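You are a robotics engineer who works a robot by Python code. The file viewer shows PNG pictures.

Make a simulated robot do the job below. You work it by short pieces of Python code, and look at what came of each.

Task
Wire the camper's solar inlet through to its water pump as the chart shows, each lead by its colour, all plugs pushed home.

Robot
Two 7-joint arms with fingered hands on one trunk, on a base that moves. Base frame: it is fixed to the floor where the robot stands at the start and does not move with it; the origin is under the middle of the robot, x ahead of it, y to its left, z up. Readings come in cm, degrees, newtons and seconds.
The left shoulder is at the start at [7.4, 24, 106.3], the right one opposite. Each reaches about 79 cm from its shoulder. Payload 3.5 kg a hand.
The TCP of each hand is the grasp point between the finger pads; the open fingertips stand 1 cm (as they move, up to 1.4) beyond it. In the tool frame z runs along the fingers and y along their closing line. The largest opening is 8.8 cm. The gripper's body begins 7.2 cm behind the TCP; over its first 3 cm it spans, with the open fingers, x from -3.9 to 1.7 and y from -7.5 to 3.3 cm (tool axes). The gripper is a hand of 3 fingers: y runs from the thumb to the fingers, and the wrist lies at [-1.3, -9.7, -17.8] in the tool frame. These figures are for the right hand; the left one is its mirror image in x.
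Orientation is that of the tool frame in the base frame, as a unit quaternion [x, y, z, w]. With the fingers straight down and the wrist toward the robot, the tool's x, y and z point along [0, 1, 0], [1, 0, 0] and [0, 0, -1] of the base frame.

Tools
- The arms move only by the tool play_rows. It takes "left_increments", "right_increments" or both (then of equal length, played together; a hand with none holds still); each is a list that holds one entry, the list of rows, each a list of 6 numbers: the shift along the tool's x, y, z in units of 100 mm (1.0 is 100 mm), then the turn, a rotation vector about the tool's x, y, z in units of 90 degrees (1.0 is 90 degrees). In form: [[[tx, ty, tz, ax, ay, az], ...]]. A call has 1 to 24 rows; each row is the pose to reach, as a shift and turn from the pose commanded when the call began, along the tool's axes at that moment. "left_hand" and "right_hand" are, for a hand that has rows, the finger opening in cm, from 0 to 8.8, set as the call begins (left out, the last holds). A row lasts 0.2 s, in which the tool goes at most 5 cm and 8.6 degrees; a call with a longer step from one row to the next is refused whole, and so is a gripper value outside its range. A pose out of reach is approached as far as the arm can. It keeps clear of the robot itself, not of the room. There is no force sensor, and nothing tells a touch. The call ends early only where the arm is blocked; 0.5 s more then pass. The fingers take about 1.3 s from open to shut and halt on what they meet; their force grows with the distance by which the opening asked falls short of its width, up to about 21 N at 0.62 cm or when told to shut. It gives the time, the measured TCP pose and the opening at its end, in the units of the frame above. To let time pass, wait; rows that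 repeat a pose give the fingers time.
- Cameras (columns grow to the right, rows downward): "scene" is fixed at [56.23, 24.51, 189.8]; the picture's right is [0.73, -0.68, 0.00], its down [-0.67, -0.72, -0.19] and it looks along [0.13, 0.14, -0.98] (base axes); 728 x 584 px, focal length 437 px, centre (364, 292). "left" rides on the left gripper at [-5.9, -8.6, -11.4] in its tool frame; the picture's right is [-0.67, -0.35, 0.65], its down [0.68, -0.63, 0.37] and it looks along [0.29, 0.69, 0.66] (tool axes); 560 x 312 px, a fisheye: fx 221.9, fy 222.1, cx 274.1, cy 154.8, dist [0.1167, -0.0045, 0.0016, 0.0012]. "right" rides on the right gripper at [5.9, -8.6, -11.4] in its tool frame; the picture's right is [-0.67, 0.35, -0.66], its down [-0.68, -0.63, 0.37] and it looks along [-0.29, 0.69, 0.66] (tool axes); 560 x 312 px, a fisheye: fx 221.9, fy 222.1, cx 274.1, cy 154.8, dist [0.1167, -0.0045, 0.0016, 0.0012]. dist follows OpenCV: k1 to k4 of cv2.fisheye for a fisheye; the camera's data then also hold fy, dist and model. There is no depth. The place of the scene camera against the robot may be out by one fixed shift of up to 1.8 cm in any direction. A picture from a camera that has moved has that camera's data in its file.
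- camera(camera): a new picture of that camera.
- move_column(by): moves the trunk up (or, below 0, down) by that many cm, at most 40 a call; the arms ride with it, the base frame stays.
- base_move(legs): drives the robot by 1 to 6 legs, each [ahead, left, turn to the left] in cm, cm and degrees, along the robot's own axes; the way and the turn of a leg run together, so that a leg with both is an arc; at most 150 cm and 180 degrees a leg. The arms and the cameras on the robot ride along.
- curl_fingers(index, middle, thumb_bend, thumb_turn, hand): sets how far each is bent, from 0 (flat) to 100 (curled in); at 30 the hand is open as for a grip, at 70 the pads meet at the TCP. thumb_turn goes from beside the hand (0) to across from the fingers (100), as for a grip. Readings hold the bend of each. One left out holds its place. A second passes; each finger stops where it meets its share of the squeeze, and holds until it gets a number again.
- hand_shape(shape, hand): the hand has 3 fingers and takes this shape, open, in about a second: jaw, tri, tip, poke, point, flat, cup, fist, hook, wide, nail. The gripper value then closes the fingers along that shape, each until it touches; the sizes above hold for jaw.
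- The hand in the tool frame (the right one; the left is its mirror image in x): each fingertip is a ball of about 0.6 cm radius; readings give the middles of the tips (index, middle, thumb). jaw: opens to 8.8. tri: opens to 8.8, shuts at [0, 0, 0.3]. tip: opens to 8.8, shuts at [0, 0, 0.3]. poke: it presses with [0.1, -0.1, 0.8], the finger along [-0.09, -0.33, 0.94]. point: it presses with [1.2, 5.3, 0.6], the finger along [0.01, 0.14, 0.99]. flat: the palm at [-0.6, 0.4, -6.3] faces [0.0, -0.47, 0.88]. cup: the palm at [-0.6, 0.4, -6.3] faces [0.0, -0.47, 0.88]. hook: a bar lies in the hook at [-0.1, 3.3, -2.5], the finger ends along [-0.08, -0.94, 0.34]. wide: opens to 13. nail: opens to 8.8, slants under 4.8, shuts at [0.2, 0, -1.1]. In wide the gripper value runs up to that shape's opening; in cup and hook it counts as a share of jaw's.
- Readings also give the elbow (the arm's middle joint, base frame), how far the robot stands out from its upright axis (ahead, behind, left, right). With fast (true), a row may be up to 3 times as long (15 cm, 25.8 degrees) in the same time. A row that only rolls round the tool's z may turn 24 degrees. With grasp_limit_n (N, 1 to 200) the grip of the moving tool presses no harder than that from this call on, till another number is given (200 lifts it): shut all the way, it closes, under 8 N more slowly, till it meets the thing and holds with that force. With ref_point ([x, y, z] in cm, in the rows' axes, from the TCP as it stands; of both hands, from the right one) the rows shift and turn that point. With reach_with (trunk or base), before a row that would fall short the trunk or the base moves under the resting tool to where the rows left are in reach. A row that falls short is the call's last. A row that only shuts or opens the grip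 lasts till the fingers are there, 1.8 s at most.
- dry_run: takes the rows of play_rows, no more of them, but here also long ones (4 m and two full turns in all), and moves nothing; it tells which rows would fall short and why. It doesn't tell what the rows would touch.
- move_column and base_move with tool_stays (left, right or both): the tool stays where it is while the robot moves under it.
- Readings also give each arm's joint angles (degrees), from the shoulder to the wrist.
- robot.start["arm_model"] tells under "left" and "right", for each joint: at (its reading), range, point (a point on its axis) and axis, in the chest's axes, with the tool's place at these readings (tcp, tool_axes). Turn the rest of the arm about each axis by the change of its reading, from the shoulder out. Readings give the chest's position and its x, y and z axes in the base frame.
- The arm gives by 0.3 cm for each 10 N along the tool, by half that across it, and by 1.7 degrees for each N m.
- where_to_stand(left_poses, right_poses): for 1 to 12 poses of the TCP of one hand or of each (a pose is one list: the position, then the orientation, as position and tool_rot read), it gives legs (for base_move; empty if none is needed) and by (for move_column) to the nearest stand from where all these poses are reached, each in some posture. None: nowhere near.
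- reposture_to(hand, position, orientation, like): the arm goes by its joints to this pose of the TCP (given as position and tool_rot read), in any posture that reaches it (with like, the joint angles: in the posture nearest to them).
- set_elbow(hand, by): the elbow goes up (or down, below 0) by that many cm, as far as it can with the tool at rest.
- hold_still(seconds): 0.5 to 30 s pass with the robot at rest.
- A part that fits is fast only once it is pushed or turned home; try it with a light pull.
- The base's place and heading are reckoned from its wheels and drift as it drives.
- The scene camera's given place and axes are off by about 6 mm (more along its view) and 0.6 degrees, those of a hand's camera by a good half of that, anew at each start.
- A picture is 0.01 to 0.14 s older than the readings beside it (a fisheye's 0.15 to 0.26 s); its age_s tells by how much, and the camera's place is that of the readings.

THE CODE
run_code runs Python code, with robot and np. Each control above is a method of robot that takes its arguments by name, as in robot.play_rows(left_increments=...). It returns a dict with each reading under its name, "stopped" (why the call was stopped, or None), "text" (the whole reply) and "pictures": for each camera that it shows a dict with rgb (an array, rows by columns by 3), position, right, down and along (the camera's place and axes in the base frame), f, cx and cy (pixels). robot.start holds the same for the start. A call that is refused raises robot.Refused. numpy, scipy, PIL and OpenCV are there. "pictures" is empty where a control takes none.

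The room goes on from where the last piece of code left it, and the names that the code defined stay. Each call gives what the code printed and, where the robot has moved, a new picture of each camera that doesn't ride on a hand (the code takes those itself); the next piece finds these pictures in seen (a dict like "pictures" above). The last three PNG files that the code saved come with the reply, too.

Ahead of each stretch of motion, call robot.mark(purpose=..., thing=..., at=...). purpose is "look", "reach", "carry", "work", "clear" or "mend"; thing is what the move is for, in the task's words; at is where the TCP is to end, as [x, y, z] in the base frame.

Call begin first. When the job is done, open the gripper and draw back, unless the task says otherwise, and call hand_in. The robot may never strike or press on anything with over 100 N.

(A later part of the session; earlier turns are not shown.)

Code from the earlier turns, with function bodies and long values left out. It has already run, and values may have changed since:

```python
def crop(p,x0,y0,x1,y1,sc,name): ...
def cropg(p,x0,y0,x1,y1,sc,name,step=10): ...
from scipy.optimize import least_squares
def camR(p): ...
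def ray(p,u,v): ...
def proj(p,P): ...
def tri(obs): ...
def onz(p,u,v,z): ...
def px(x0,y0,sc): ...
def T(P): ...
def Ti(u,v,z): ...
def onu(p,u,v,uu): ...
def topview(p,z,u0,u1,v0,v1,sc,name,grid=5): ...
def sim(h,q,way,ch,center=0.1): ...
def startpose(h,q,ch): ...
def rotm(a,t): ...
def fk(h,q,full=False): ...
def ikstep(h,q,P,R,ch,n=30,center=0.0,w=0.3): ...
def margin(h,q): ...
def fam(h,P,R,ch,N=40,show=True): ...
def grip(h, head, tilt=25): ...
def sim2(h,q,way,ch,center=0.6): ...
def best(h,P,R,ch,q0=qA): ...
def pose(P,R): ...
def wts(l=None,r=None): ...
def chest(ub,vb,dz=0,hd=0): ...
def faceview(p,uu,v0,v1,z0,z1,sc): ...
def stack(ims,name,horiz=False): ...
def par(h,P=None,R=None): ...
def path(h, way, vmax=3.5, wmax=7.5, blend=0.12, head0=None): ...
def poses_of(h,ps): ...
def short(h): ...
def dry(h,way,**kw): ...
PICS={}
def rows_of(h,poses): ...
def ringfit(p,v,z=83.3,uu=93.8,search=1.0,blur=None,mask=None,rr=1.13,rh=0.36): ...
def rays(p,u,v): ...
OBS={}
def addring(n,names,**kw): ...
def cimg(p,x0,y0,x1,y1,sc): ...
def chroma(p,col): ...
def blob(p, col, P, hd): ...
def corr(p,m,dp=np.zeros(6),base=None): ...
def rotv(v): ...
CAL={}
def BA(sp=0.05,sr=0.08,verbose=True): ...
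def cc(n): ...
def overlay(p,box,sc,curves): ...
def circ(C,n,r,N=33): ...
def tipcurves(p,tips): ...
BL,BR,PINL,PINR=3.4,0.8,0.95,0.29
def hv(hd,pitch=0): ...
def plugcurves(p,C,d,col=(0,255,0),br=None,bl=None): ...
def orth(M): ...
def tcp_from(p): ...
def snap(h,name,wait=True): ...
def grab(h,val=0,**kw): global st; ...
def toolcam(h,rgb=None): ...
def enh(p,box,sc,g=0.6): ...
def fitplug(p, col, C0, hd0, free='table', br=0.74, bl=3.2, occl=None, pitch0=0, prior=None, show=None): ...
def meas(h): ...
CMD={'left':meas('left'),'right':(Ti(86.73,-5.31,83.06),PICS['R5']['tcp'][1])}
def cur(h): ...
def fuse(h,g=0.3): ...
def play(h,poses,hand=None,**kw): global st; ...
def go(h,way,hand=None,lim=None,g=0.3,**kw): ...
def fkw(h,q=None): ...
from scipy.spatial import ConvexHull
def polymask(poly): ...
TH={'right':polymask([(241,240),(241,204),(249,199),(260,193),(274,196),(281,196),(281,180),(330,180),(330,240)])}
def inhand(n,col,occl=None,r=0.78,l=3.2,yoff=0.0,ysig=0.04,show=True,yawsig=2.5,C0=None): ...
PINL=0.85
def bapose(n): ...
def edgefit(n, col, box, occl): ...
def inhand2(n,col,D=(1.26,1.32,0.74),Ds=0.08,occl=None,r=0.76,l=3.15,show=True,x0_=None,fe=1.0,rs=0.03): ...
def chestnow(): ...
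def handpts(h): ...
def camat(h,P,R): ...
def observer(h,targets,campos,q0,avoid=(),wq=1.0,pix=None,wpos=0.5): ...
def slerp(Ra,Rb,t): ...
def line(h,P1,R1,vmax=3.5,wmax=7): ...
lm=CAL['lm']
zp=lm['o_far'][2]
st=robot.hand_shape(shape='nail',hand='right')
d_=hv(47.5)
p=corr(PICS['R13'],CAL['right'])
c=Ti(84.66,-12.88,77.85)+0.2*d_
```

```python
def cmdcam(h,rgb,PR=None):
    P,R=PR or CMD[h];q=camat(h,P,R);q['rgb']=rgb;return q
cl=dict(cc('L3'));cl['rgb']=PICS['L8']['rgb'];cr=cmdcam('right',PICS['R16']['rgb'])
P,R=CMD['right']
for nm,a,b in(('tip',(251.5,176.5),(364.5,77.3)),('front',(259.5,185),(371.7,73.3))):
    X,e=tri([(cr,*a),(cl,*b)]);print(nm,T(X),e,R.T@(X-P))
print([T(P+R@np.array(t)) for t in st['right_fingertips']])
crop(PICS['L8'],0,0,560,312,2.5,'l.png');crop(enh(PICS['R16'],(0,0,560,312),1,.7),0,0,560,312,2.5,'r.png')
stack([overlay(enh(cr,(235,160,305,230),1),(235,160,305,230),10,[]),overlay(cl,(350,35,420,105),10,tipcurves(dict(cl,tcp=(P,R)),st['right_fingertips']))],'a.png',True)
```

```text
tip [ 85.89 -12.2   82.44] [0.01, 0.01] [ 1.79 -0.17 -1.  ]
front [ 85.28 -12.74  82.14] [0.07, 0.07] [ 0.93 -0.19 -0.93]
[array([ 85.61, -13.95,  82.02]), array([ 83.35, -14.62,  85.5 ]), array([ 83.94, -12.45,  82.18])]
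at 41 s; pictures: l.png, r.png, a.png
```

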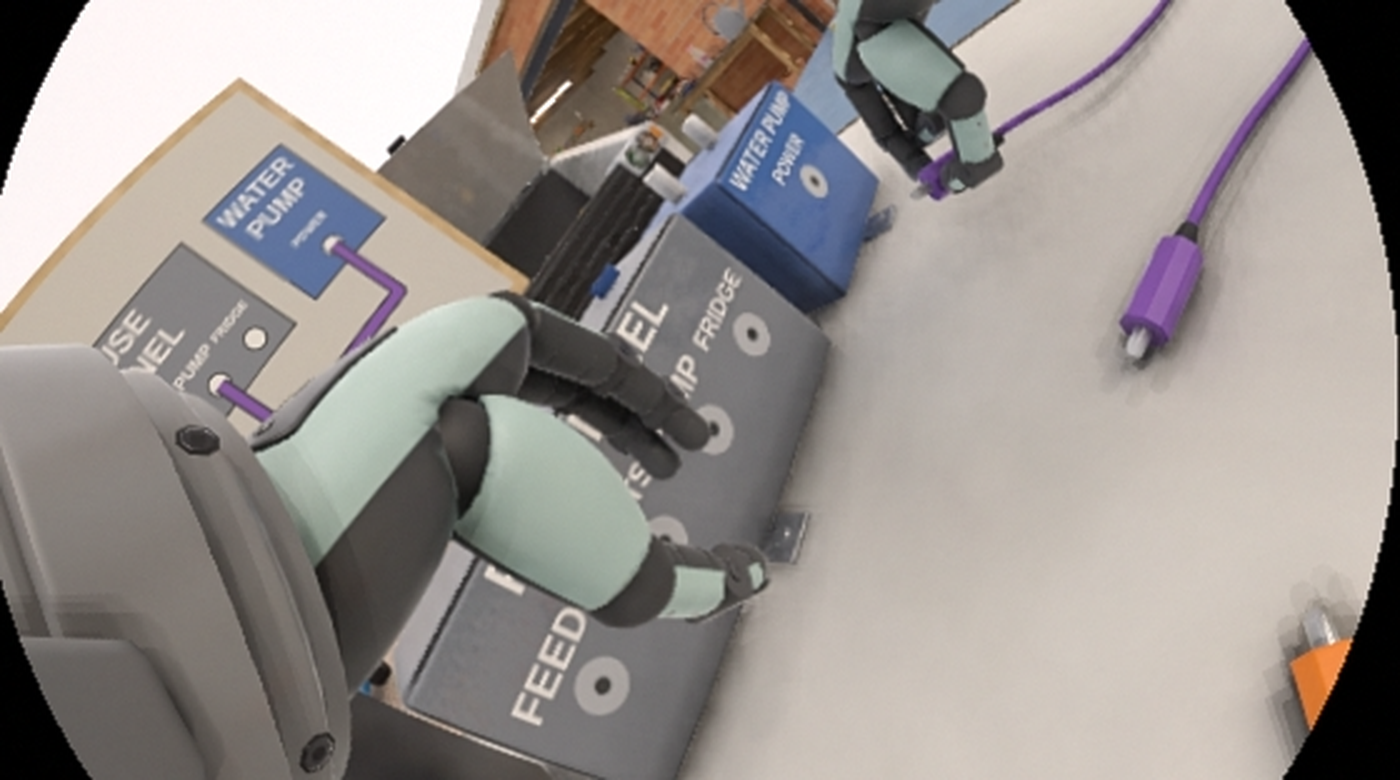

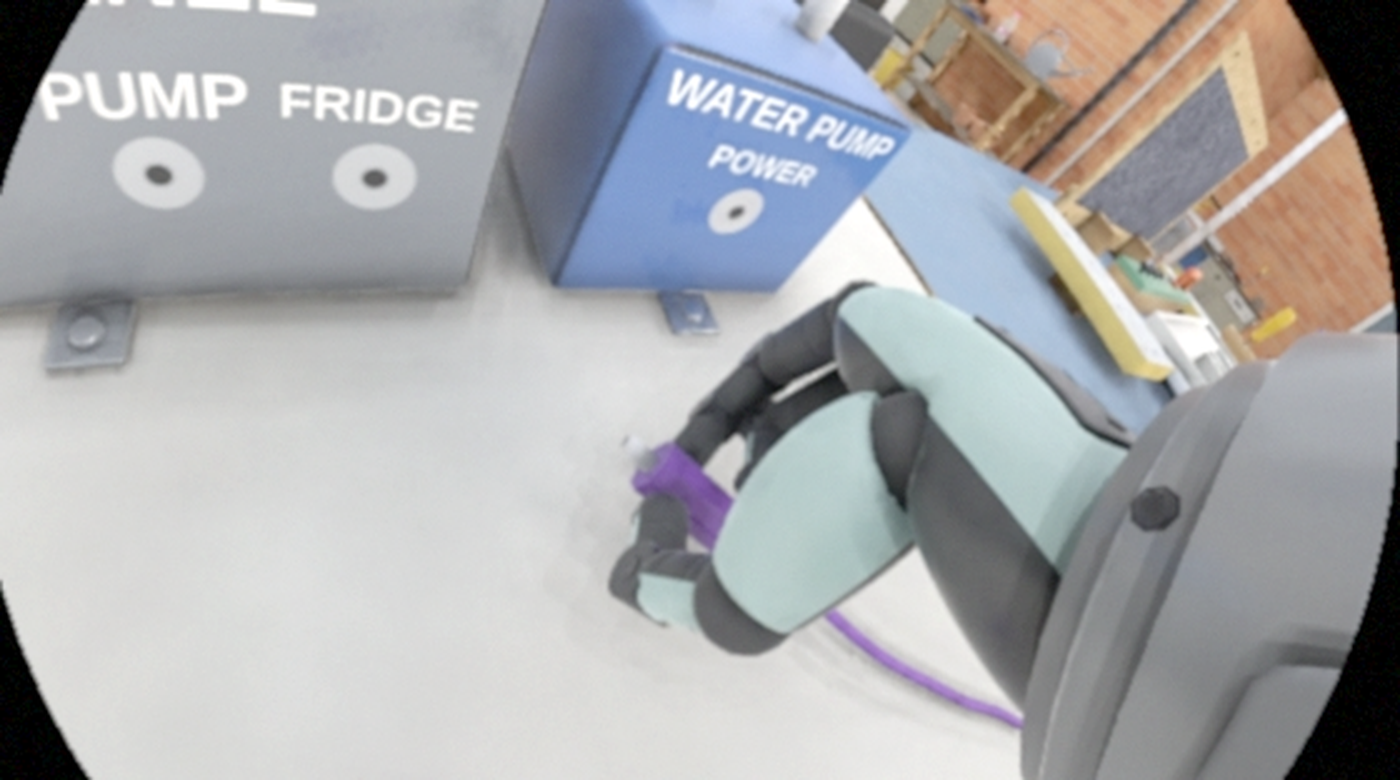

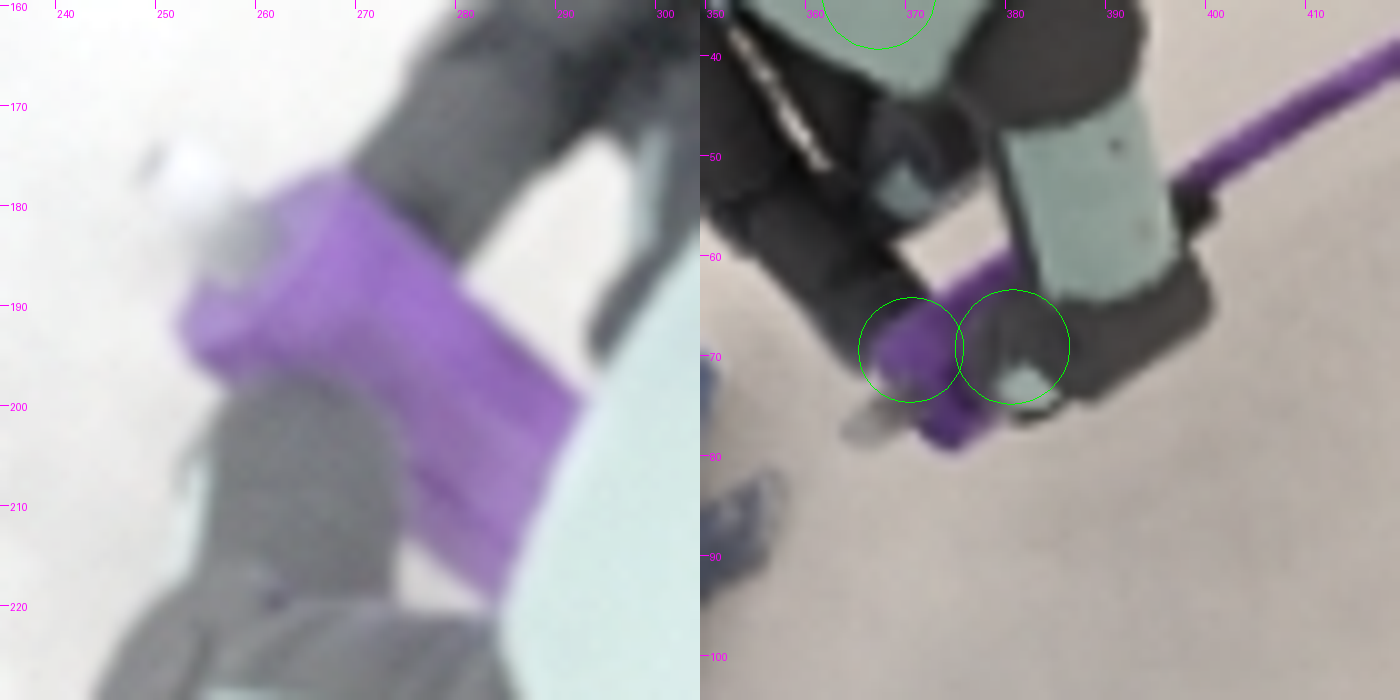

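```python
snap('left','L9');snap('right','R17')
r=robot.dry_run(right_increments=[[[0,0,0,0,0,0]]]);print(r['text'])
b=(235,160,305,230);b2=(350,35,420,105)
stack([overlay(enh(PICS[n],b,1),b,7,[]) for n in('R15','R16','R17')],'a.png',True)
stack([overlay(PICS[n],b2,7,[]) for n in('L7','L8','L9')],'b.png',True)
cropg(PICS['L3'],430,80,500,160,11,'c.png')
```

```text
every row is in reach
right fingertips at the last pose, as now bent (base frame): [[86.5, 6.0, 82.0], [84.5, 4.9, 85.5], [84.6, 7.1, 82.2]]
at 41 s; pictures: scene, a.png, b.png, c.png
```

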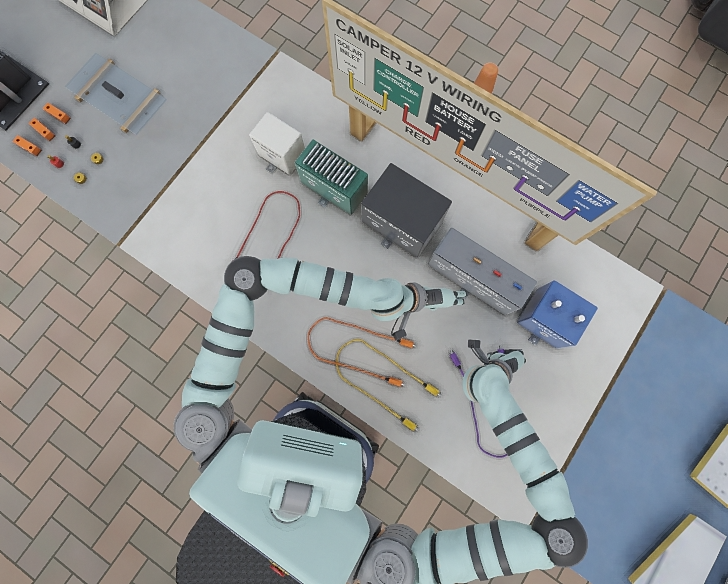

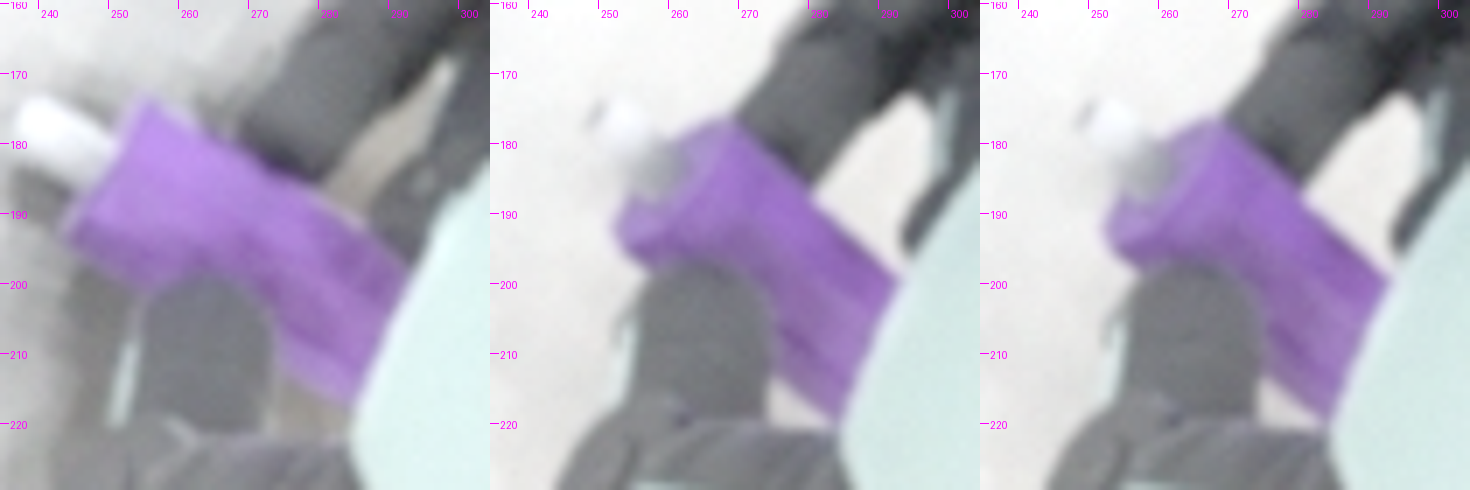

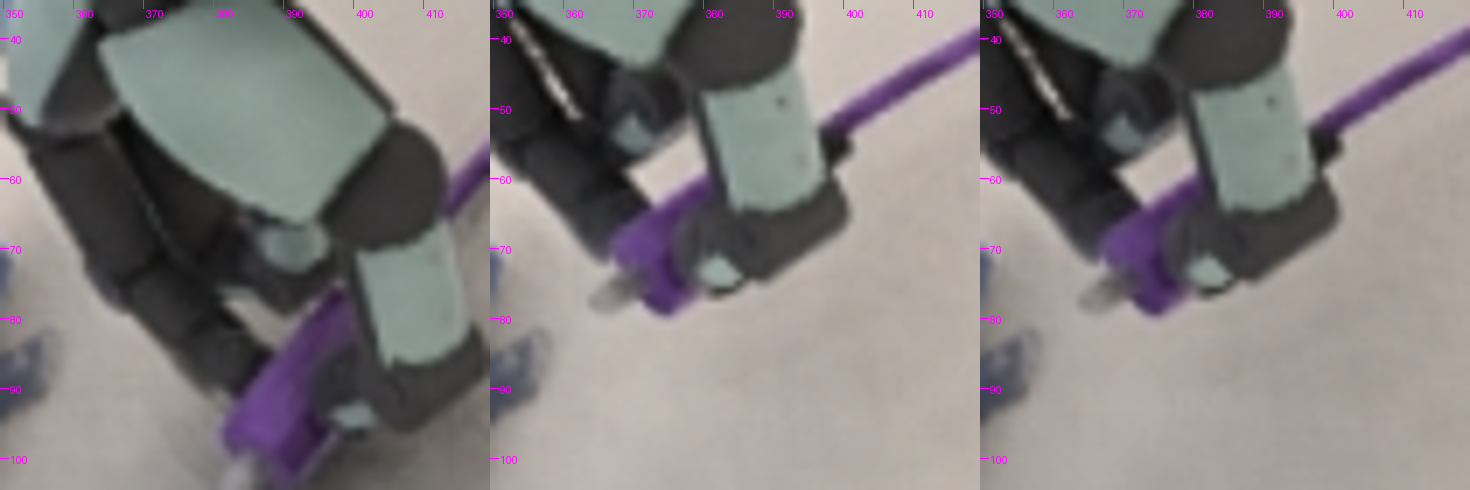

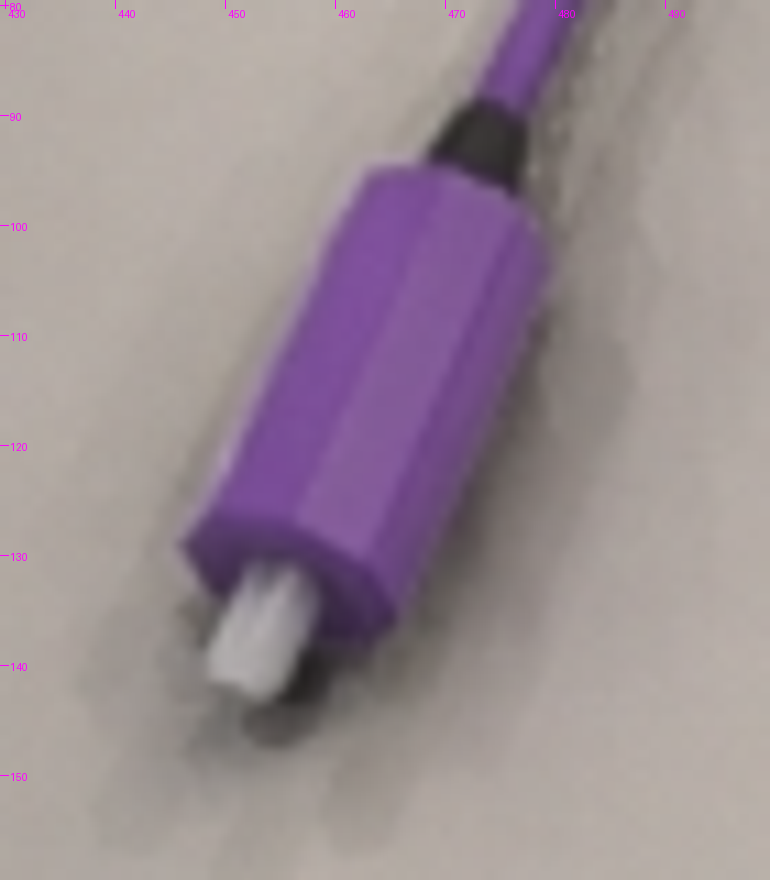

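```python
robot.mark(purpose='mend',thing='purple lead, grip the plug anew near its rear',at=Ti(84.0,-14.0,77.8).tolist())
go('right',[(84.9,-13.2,78.1,44,0)],vmax=1.2,wmax=6,g=0.15)
snap('left','L10');snap('right','R18');print(st['right_fingertips'])
grab('right',2.7)
snap('left','L11');snap('right','R19')
b=(225,150,315,240);b2=(355,45,435,125)
stack([overlay(enh(PICS[n],b,1),b,7,[]) for n in('R18','R19')],'a.png',True)
stack([overlay(PICS[n],b2,8,[]) for n in('L10','L11')],'b.png',True)
```

```text
right t 42.2 stopped None [ 84.9 -13.2  78.1  44.    0. ] open 0.94 q [124.8, 64.2, -105.0, 101.9, -140.2, 97.9, -95.7] elbow [ 60.15 -28.73 105.96]
   meas-cmd [-0.03 -0.07 -0.03] rot [ 0.23  0.29 -0.15]
[[0.33, 0.92, -0.98], [-0.74, -0.14, -4.9], [0.19, -1.32, -1.18]]
right t 43.7 stopped None [ 84.9  -13.21  78.1   43.98  -0.01] open 2.64 q [124.8, 64.3, -105.0, 102.0, -140.2, 97.9, -95.6] elbow [ 60.15 -28.73 105.96]
[[0.26, 1.92, -0.99], [-0.77, -0.23, -4.07], [0.06, -2.03, -1.05]]
at 44 s; pictures: scene, a.png, b.png
```

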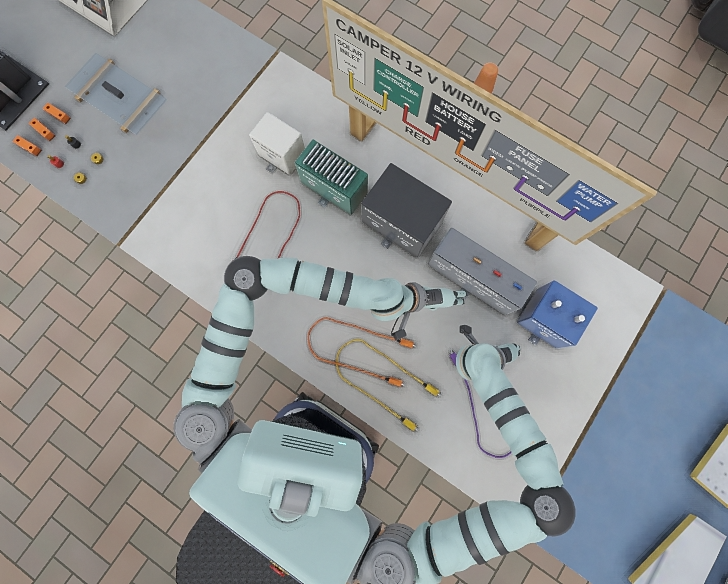

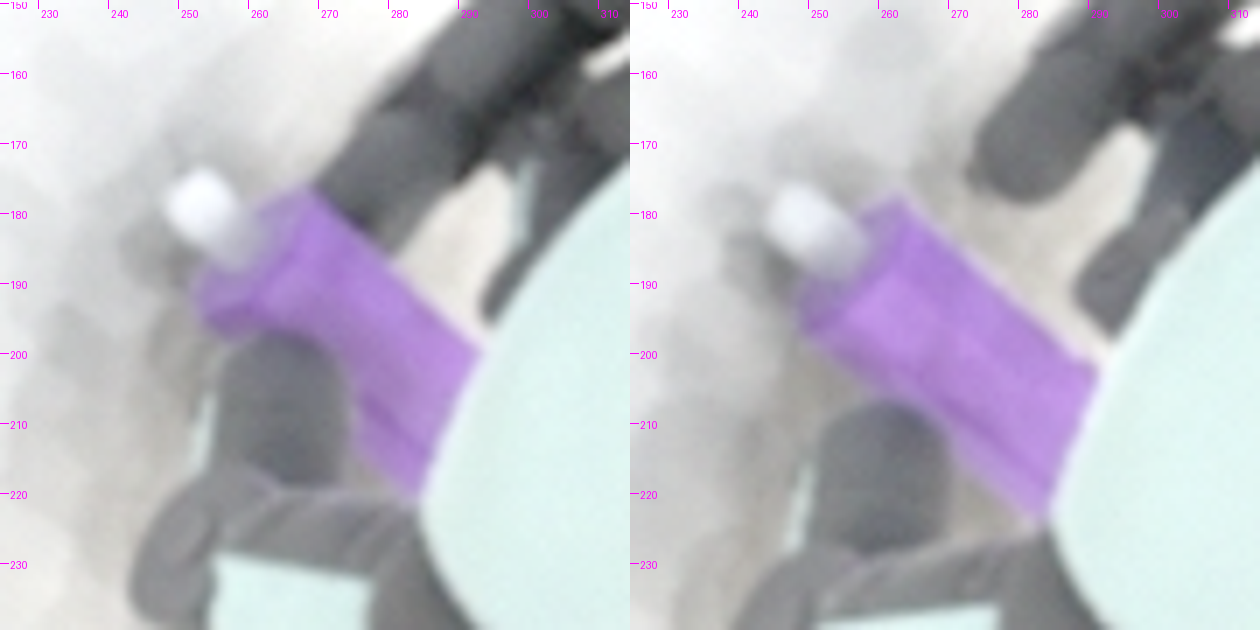

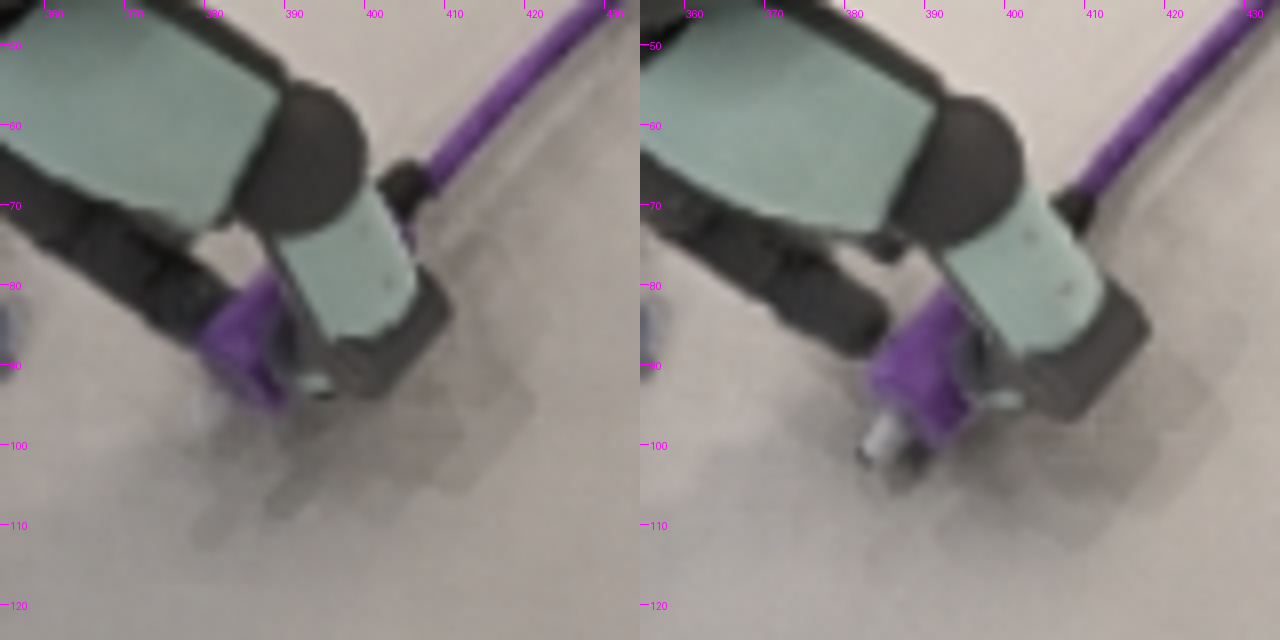

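```python
def locate(n,names,sp=0.08,sr=0.1,PR=None,quiet=False,search=0.7):
    # camera pose of one picture from the socket rings
    p=PICS[n];h=p['hand'];P,R=PR or p['tcp'];c0=camat(h,P,R);c0['rgb']=p['rgb'];obs=[]
    for k in names:
        t=T(lm[k]);q,x,e=ringfit(c0,t[1],t[2],uu=t[0],search=search);obs.append(q);OBS[n,k]=q
    obs=np.array(obs);X=np.array([lm[k] for k in names])
    f=lambda x:np.r_[((proj(camat(h,P+x[:3],rotv(x[3:])@R),X)-obs)/0.15).ravel(),x[:3]/sp,x[3:]/sr]
    so=least_squares(f,np.zeros(6),x_scale=.1,loss='soft_l1',f_scale=2);x=so.x;P1,R1_=P+x[:3],rotv(x[3:])@R
    c=camat(h,P1,R1_);c['rgb']=p['rgb'];c['tcp']=(P1,R1_)
    if not quiet: print(n,'shift',T(x[:3]),'rot',x[3:],'res',(proj(c,X)-obs).ravel())
    return c
for n in('L7','L8','L10','L11'): c=locate(n,['POWER','FRIDGE','FEED'],PR=CMD['left'])
c16=locate('R16',['POWER','FRIDGE','PUMP'],PR=(Ti(84.9,-13.3,81),grip('right',43,16)))
c8=locate('L8',['POWER','FRIDGE','FEED'],PR=CMD['left'],quiet=True);P,R=c16['tcp']
for nm,a,b in(('tip',(251.5,176.5),(364.5,77.3)),('front',(259.5,185),(371.7,73.3))):
    X,e=tri([(c16,*a),(c8,*b)]);print(nm,T(X),e,R.T@(X-P))
for k in('POWER','FRIDGE','PUMP'):print(k,proj(camat('right',*CMD['right']),lm[k]))
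c19=locate('R19',['POWER','FRIDGE'],PR=CMD['right'])
oc=polymask([(248,240),(250,210),(260,205),(272,210),(283,226),(293,198),(320,180),(320,240)])
print(fitplug(c19,'purple',Ti(84.7,-13.4,zp),44,br=.76,bl=3.1,occl=oc,show='a.png'),T(c19['tcp'][0]))
```

```text
L7 shift [ 0.08 -0.    0.07] rot [-0.01 -0.02  0.09] res [-0.05  0.11 -0.   -0.11  0.    0.02]
L8 shift [0.08 0.   0.06] rot [-0.   -0.02  0.1 ] res [-0.07  0.11  0.01 -0.1  -0.    0.02]
L10 shift [0.09 0.01 0.06] rot [ 0.   -0.02  0.1 ] res [-0.05  0.12  0.   -0.12 -0.    0.02]
L11 shift [0.08 0.01 0.06] rot [-0.01 -0.02  0.1 ] res [-0.06  0.11 -0.   -0.11  0.01  0.02]
R16 shift [ 0.14  0.01 -0.21] rot [0.06 0.06 0.11] res [-0.24 -0.04  0.3   0.04 -0.11 -0.01]
tip [ 85.84 -11.96  82.6 ] [0.03, 0.03] [ 1.93 -0.42 -1.33]
front [ 85.25 -12.49  82.31] [0.06, 0.06] [ 1.09 -0.45 -1.27]
POWER [327.23  67.96]
FRIDGE [190.     2.01]
PUMP [ 75.7  -36.04]
R19 shift [ 0.02 -0.1  -0.04] rot [ 0.16  0.04 -0.08] res [-0.09  0.09  0.05 -0.05]
(array([ 84.23, -13.38,  79.  ]), np.float64(46.47884338255182), np.float64(0.7432369886862222), np.float64(3.101844457991834)) [ 84.91 -13.31  78.06]
at 44 s; pictures: a.png
```

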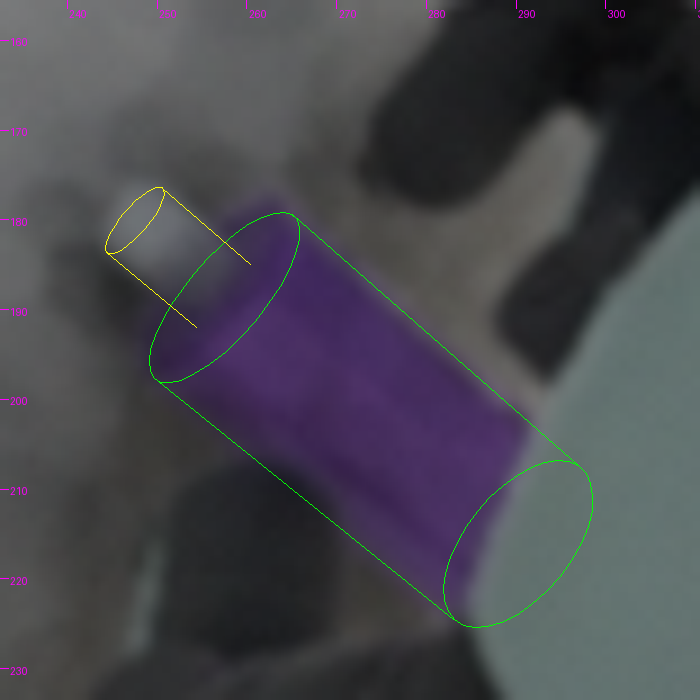

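```python
CMD['right']=(c19['tcp'][0],CMD['right'][1])
ps=[(84.6,-13.55,78.05,44.7,0),(84.0,-14.0,78.0,46,0),(83.75,-14.18,77.88,46.5,0),(83.75,-14.18,77.78,46.5,0)]
play('right',poses_of('right',ps));snap('right','R20');snap('left','L12')
grab('right',0,grasp_limit_n=10)
snap('right','R21');snap('left','L13')
robot.mark(purpose='carry',thing='purple lead, plug to the water pump POWER socket',at=Ti(91.8,-19.6,81.8).tolist())
go('right',[(83.8,-14.2,80.8,45,0)],vmax=0.9,g=0.15)
snap('right','R22');snap('left','L14');print(st['right_fingertips'])
b=(215,140,305,230);b2=(345,35,435,125)
stack([overlay(enh(PICS[n],b,1),b,5.5,[]) for n in('R20','R21','R22')],'a.png',True)
stack([overlay(PICS[n],b2,5.5,[]) for n in('L12','L13','L14')],'b.png',True)
```

```text
right t 46.3 stopped None [ 83.75 -14.18  77.78  46.5    0.  ] open 1.01 q [124.5, 67.1, -105.5, 105.9, -141.6, 96.5, -95.4] elbow [ 59.55 -30.02 105.92]
[[0.39, 0.93, -1.12], [-0.71, -0.35, -4.43], [0.24, -1.34, -1.13]]
right t 47.9 stopped None [ 83.8 -14.2  80.8  45.    0. ] open 0.95 q [128.4, 68.0, -105.1, 105.3, -139.1, 99.6, -98.7] elbow [ 59.07 -29.98 107.54]
   meas-cmd [ 0.08  0.1  -0.  ] rot [ 0.27  0.11 -0.14]
[[0.39, 0.93, -1.12], [-0.75, -0.31, -4.87], [0.19, -1.29, -1.17]]
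at 48 s; pictures: scene, a.png, b.png
```

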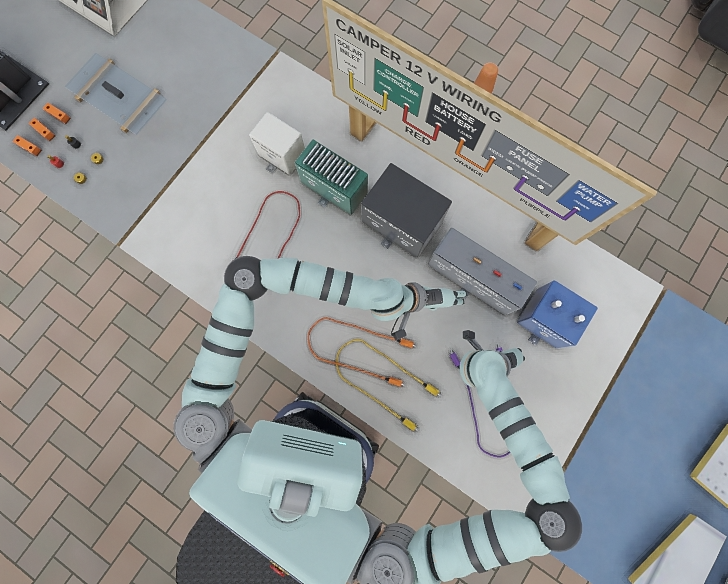

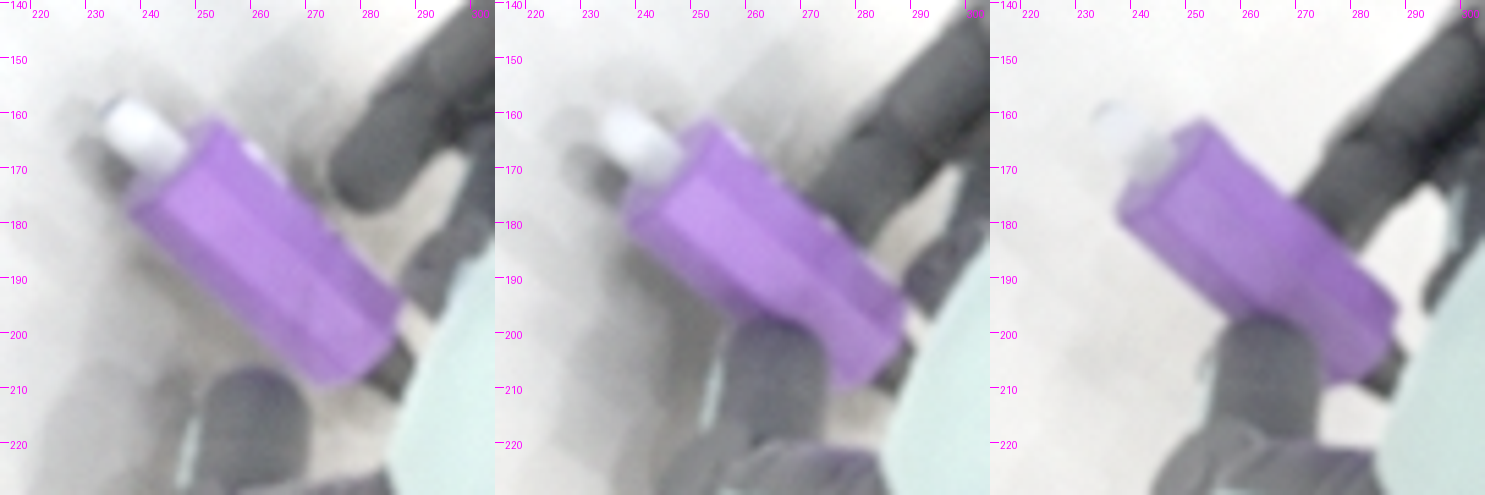

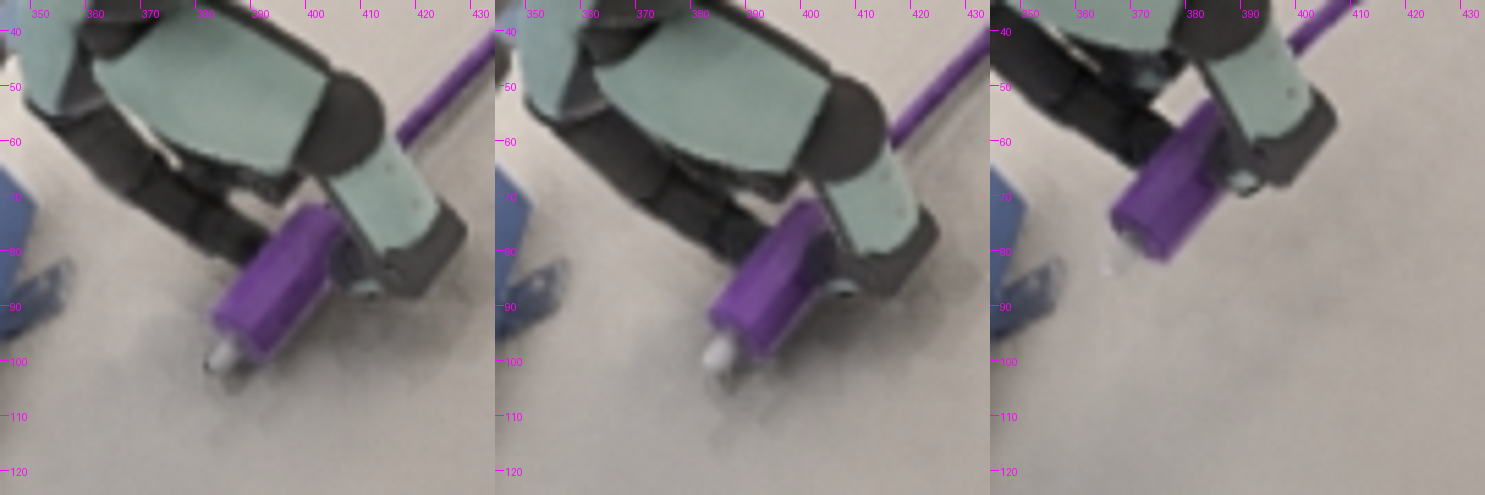

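```python
go('right',[(86.2,-19.67,81.85,0,0)],vmax=2.0,wmax=6.5,g=0.3)
snap('right','R23');snap('left','L15');print(st['right_fingertips'])
crop(PICS['R23'],0,0,560,312,2.5,'r.png')
b=(215,140,305,230);b2=(305,10,395,100)
stack([overlay(enh(PICS['R23'],b,1),b,8,[]),overlay(PICS['L15'],b2,8,[])],'a.png',True)
```

```text
right t 50.2 stopped None [ 86.2  -19.67  81.85   0.     0.  ] open 0.95 q [129.3, 58.0, -110.5, 79.3, -132.7, 121.3, -89.1] elbow [ 61.71 -25.49 107.12]
   meas-cmd [-0.06  0.26  0.12] rot [ 0.03  0.19 -0.16]
[[0.39, 0.93, -1.12], [-0.75, -0.31, -4.87], [0.19, -1.29, -1.17]]
at 50 s; pictures: scene, r.png, a.png
```

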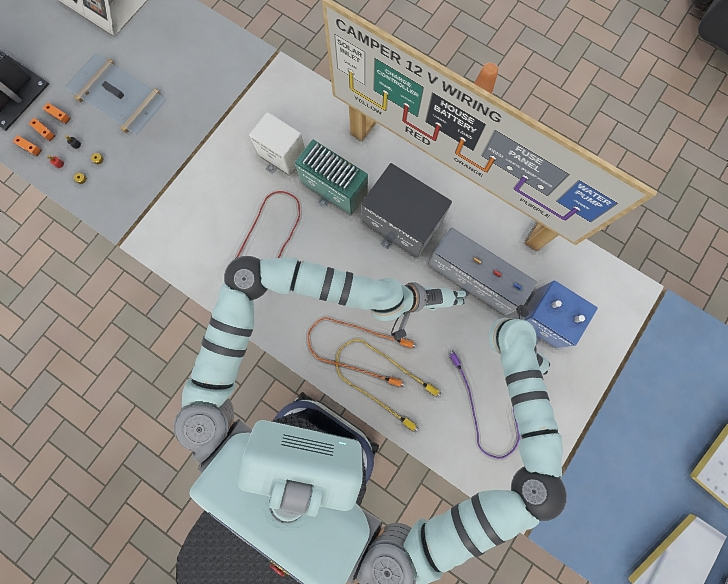

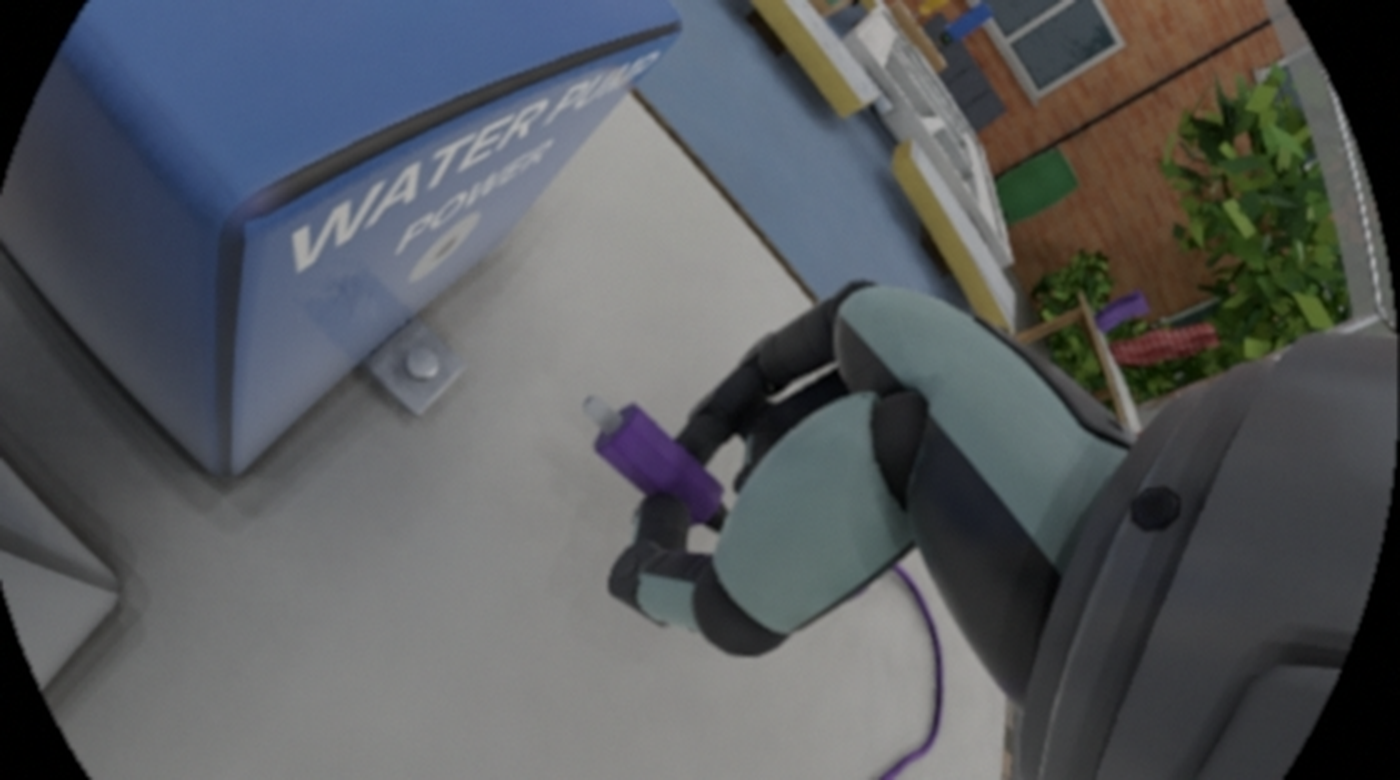

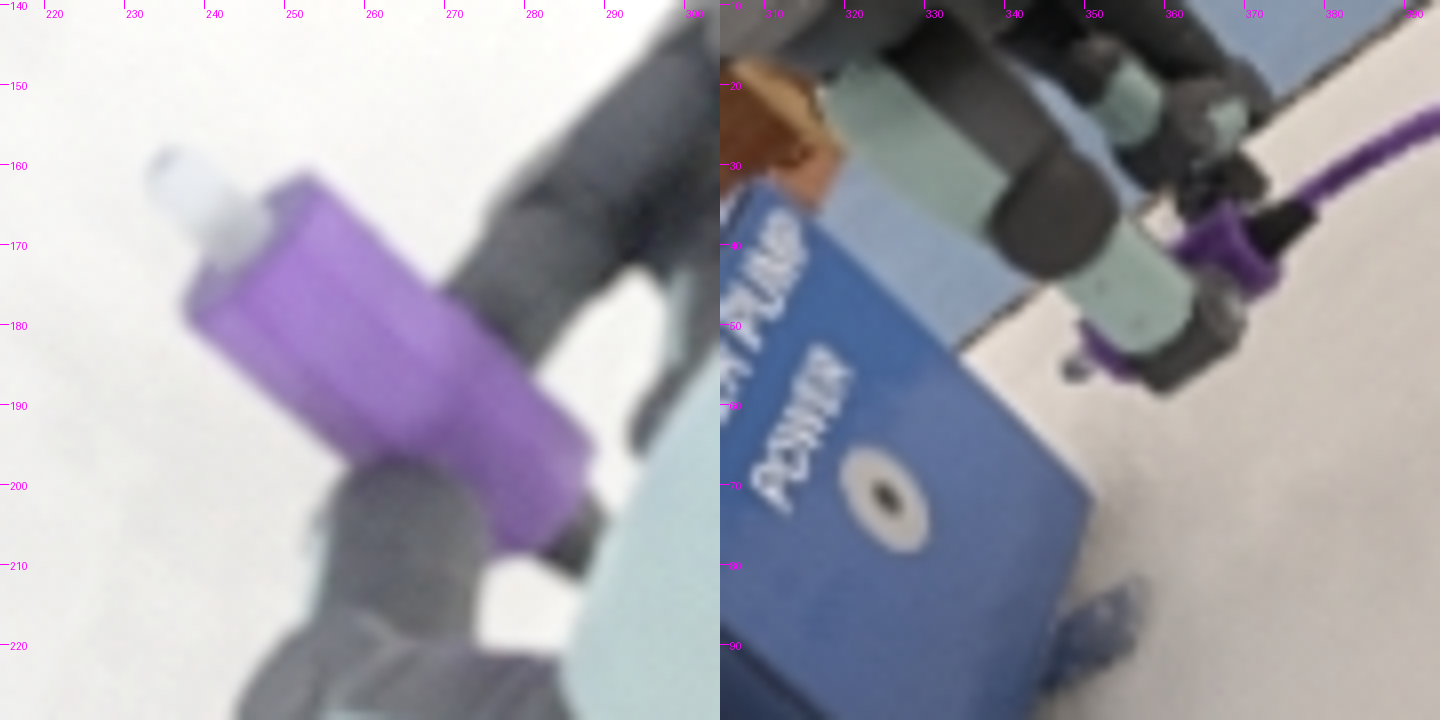

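```python
def silterm(p,col,occl,C,d,r,l,band=4):
    c=chroma(p,col)/(p['rgb'].astype(float).max(2)+15);H,W=c.shape
    pt=proj(p,np.vstack([circ(C+d*l/2,d,r,17),circ(C-d*l/2,d,r,17)]));x0,y0=np.maximum(pt.min(0)-12,0).astype(int);x1,y1=np.minimum(pt.max(0)+12,[W,H]).astype(int)
    cw=c[y0:y1,x0:x1];X,Y=np.meshgrid(np.arange(x0,x1),np.arange(y0,y1));pix=np.stack([X,Y],-1).astype(float);oc=occl[y0:y1,x0:x1] if occl is not None else np.zeros_like(cw,bool)
    def sd(C,d,r,l,px_=pix):
        e=ConvexHull(proj(p,np.vstack([circ(C+d*l/2,d,r,17)[:-1],circ(C-d*l/2,d,r,17)[:-1]]))).equations;return (px_@e[:,:2].T+e[:,2]).max(-1)
    s=sd(C,d,r,l);top=np.median(cw[(s<-1.5)&~oc]);bg=np.median(cw[(s>2.5)&(s<8)&~oc]);w=np.clip((cw-bg)/(top-bg),0,1)
    pin=proj(p,C+d*(l/2+np.linspace(0,PINL,6))[:,None]);pr=np.linalg.norm(proj(p,C+np.cross(d,C-p['position'])/np.linalg.norm(np.cross(d,C-p['position']))*PINR)-proj(p,C))
    near=np.min(np.linalg.norm(pix[...,None,:]-pin,axis=-1),-1)<pr+1.5
    m=(abs(s)<band)&~oc&~near;pm=pix[m];wm=w[m]
    return lambda C,d,r,l,soft:1/(1+np.exp(np.clip(sd(C,d,r,l,pm)/soft,-30,30)))-wm
def mvfit(views,col,C0,hd0,pit0=0,pts=(),zprior=None,pitprior=None,r=0.76,l=3.1,show='a.png'):
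    x=np.r_[T(C0),hd0,pit0,r,l];un=lambda x:(Ti(*x[:3]),hv(x[3],x[4]),x[5],x[6])
    for band,soft in((7,1.3),(4,.8),(3,.6),(3,.6)):
        terms=[silterm(p,col,oc,*un(x),band) for p,oc in views]
        def f(x):
            C,d,r_,l_=un(x);o=[t(C,d,r_,l_,soft) for t in terms]+[[(x[5]-r)/.04*.5,(x[6]-l)/.05*.5]]
            for p,s,uv,sg in pts: o.append((proj(p,C+d*(l_/2+s))-uv)/sg*.5)
            if zprior: o.append([(x[2]-zprior[0])/zprior[1]*.5])
            if pitprior: o.append([(x[4]-pitprior[0])/pitprior[1]*.5])
            return np.concatenate(o)
        so=least_squares(f,x,x_scale=[.1,.1,.1,3,3,.05,.1],loss='soft_l1',f_scale=.4);x=so.x
    C,d,r_,l_=un(x);print('C',x[:3],'hd,pitch',x[3:5],'r,l',x[5:],'front',T(C+d*l_/2),'tip',T(C+d*(l_/2+PINL)))
    if show:
        ims=[]
        for p,oc in views:
            q=proj(p,C).astype(int);e=int(max(22,np.linalg.norm(proj(p,C+d*3)-q)+3));b=(max(q[0]-e,0),max(q[1]-e,0),min(q[0]+e,560),min(q[1]+e,312));ims.append(overlay(enh(p,b,1,.85),b,350/e,plugcurves(p,C,d,br=r_,bl=l_)))
        stack(ims,show,True)
    return C+d*l_/2,d
TH['right']=polymask([(248,240),(251,206),(255,198),(263,194),(271,197),(276,205),(277,240)])
c21=locate('R21',['POWER','FRIDGE'],PR=(Ti(83.75,-14.18,77.78),grip('right',46.5,0)));c13=locate('L13',['POWER','FRIDGE','FEED'],PR=CMD['left'],quiet=True)
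F,d=mvfit([(c21,TH['right']),(c13,polymask([(402,60),(401,76),(399,82),(401,88),(412,92),(430,85),(420,50)]))],'purple',Ti(84.3,-13.3,79.05),46.5,show=None);P,R=c21['tcp'];print('tool',R.T@(F-P),R.T@d)
c22=locate('R22',['POWER','FRIDGE'],PR=(Ti(83.8,-14.2,80.8),grip('right',45,0)));c14=locate('L14',['POWER','FRIDGE','FEED'],PR=CMD['left'],quiet=True)
F,d=mvfit([(c22,TH['right']),(c14,polymask([(382,45),(384,57),(382,63),(384,69),(395,73),(412,65),(402,35)]))],'purple',Ti(84.3,-13.3,82.05),45);P,R=c22['tcp'];print('tool',R.T@(F-P),R.T@d)
```

```text
R21 shift [ 0.17  0.18 -0.02] rot [ 2.29  0.07 -0.07] res [-0.17  0.18  0.05 -0.14]
C [ 84.26 -13.38  78.96] hd,pitch [50.85  3.58] r,l [0.79 3.11] front [ 85.24 -12.17  79.05] tip [ 85.78 -11.52  79.11]
tool [ 2.27 -0.33 -1.21] [ 1.   -0.08 -0.03]
R22 shift [ 0.12  0.05 -0.07] rot [ 0.17  0.06 -0.07] res [-0.13  0.12  0.05 -0.09]
C [ 84.26 -13.3   82.09] hd,pitch [48.61  2.38] r,l [0.74 3.06] front [ 85.27 -12.15  82.15] tip [ 85.83 -11.52  82.19]
tool [ 2.37 -0.46 -1.42] [ 1.   -0.06 -0.04]
at 50 s; pictures: a.png
```

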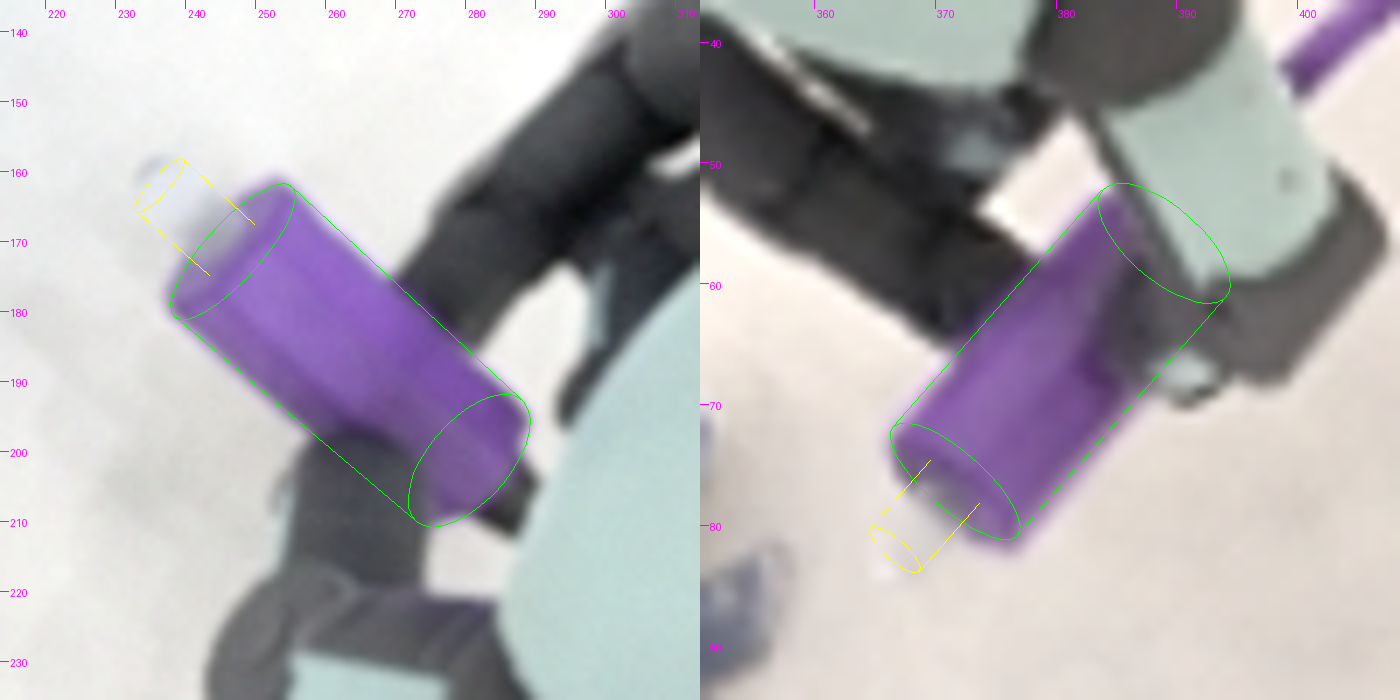

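```python
OBS.pop(('R21','FRIDGE'),None)
c23=locate('R23',['POWER'],PR=CMD['right'],sp=0.12);c15=locate('L15',['POWER','FRIDGE','FEED'],PR=CMD['left'])
P,R=c23['tcp'];Ft=np.array([2.37,-.46,-1.42]);dt=np.array([1,-.06,-.04]);dt/=np.linalg.norm(dt)
print('pred front',T(P+R@Ft),'socket',T(lm['POWER']))
PINL=0.92
oc=polymask([(335,30),(352,30),(361,39),(366,42),(371,48),(371,60),(357,60),(356,55),(349,48),(335,48)])
F,d=mvfit([(c23,TH['right']),(c15,oc)],'purple',P+R@(Ft-1.55*dt),3,2,pts=[(c23,PINL-0.1,np.array([237.0,162.4]),0.3)])
print('tool',R.T@(F-P),R.T@d)
b=(335,25,390,70);overlay(c15,b,16,plugcurves(c15,F-1.55*d,d,br=.75,bl=3.1)+[(np.array([F-4.2*d,F+6*d]),(255,0,0))]).save('b.png')
```

```text
R23 shift [-0.01  0.15 -0.12] rot [-0.    0.01  0.01] res [-0.01  0.01]
L15 shift [0.09 0.01 0.06] rot [ 0.   -0.02  0.11] res [-0.05  0.14 -0.01 -0.14  0.01  0.02]
pred front [ 88.54 -18.98  83.18] socket [ 94.28 -19.37  83.07]
C [ 87.02 -19.07  83.15] hd,pitch [3.98 2.54] r,l [0.72 3.04] front [ 88.53 -18.96  83.22] tip [ 89.45 -18.9   83.26]
tool [ 2.36 -0.48 -1.45] [ 1.   -0.07 -0.05]
at 50 s; pictures: a.png, b.png
```

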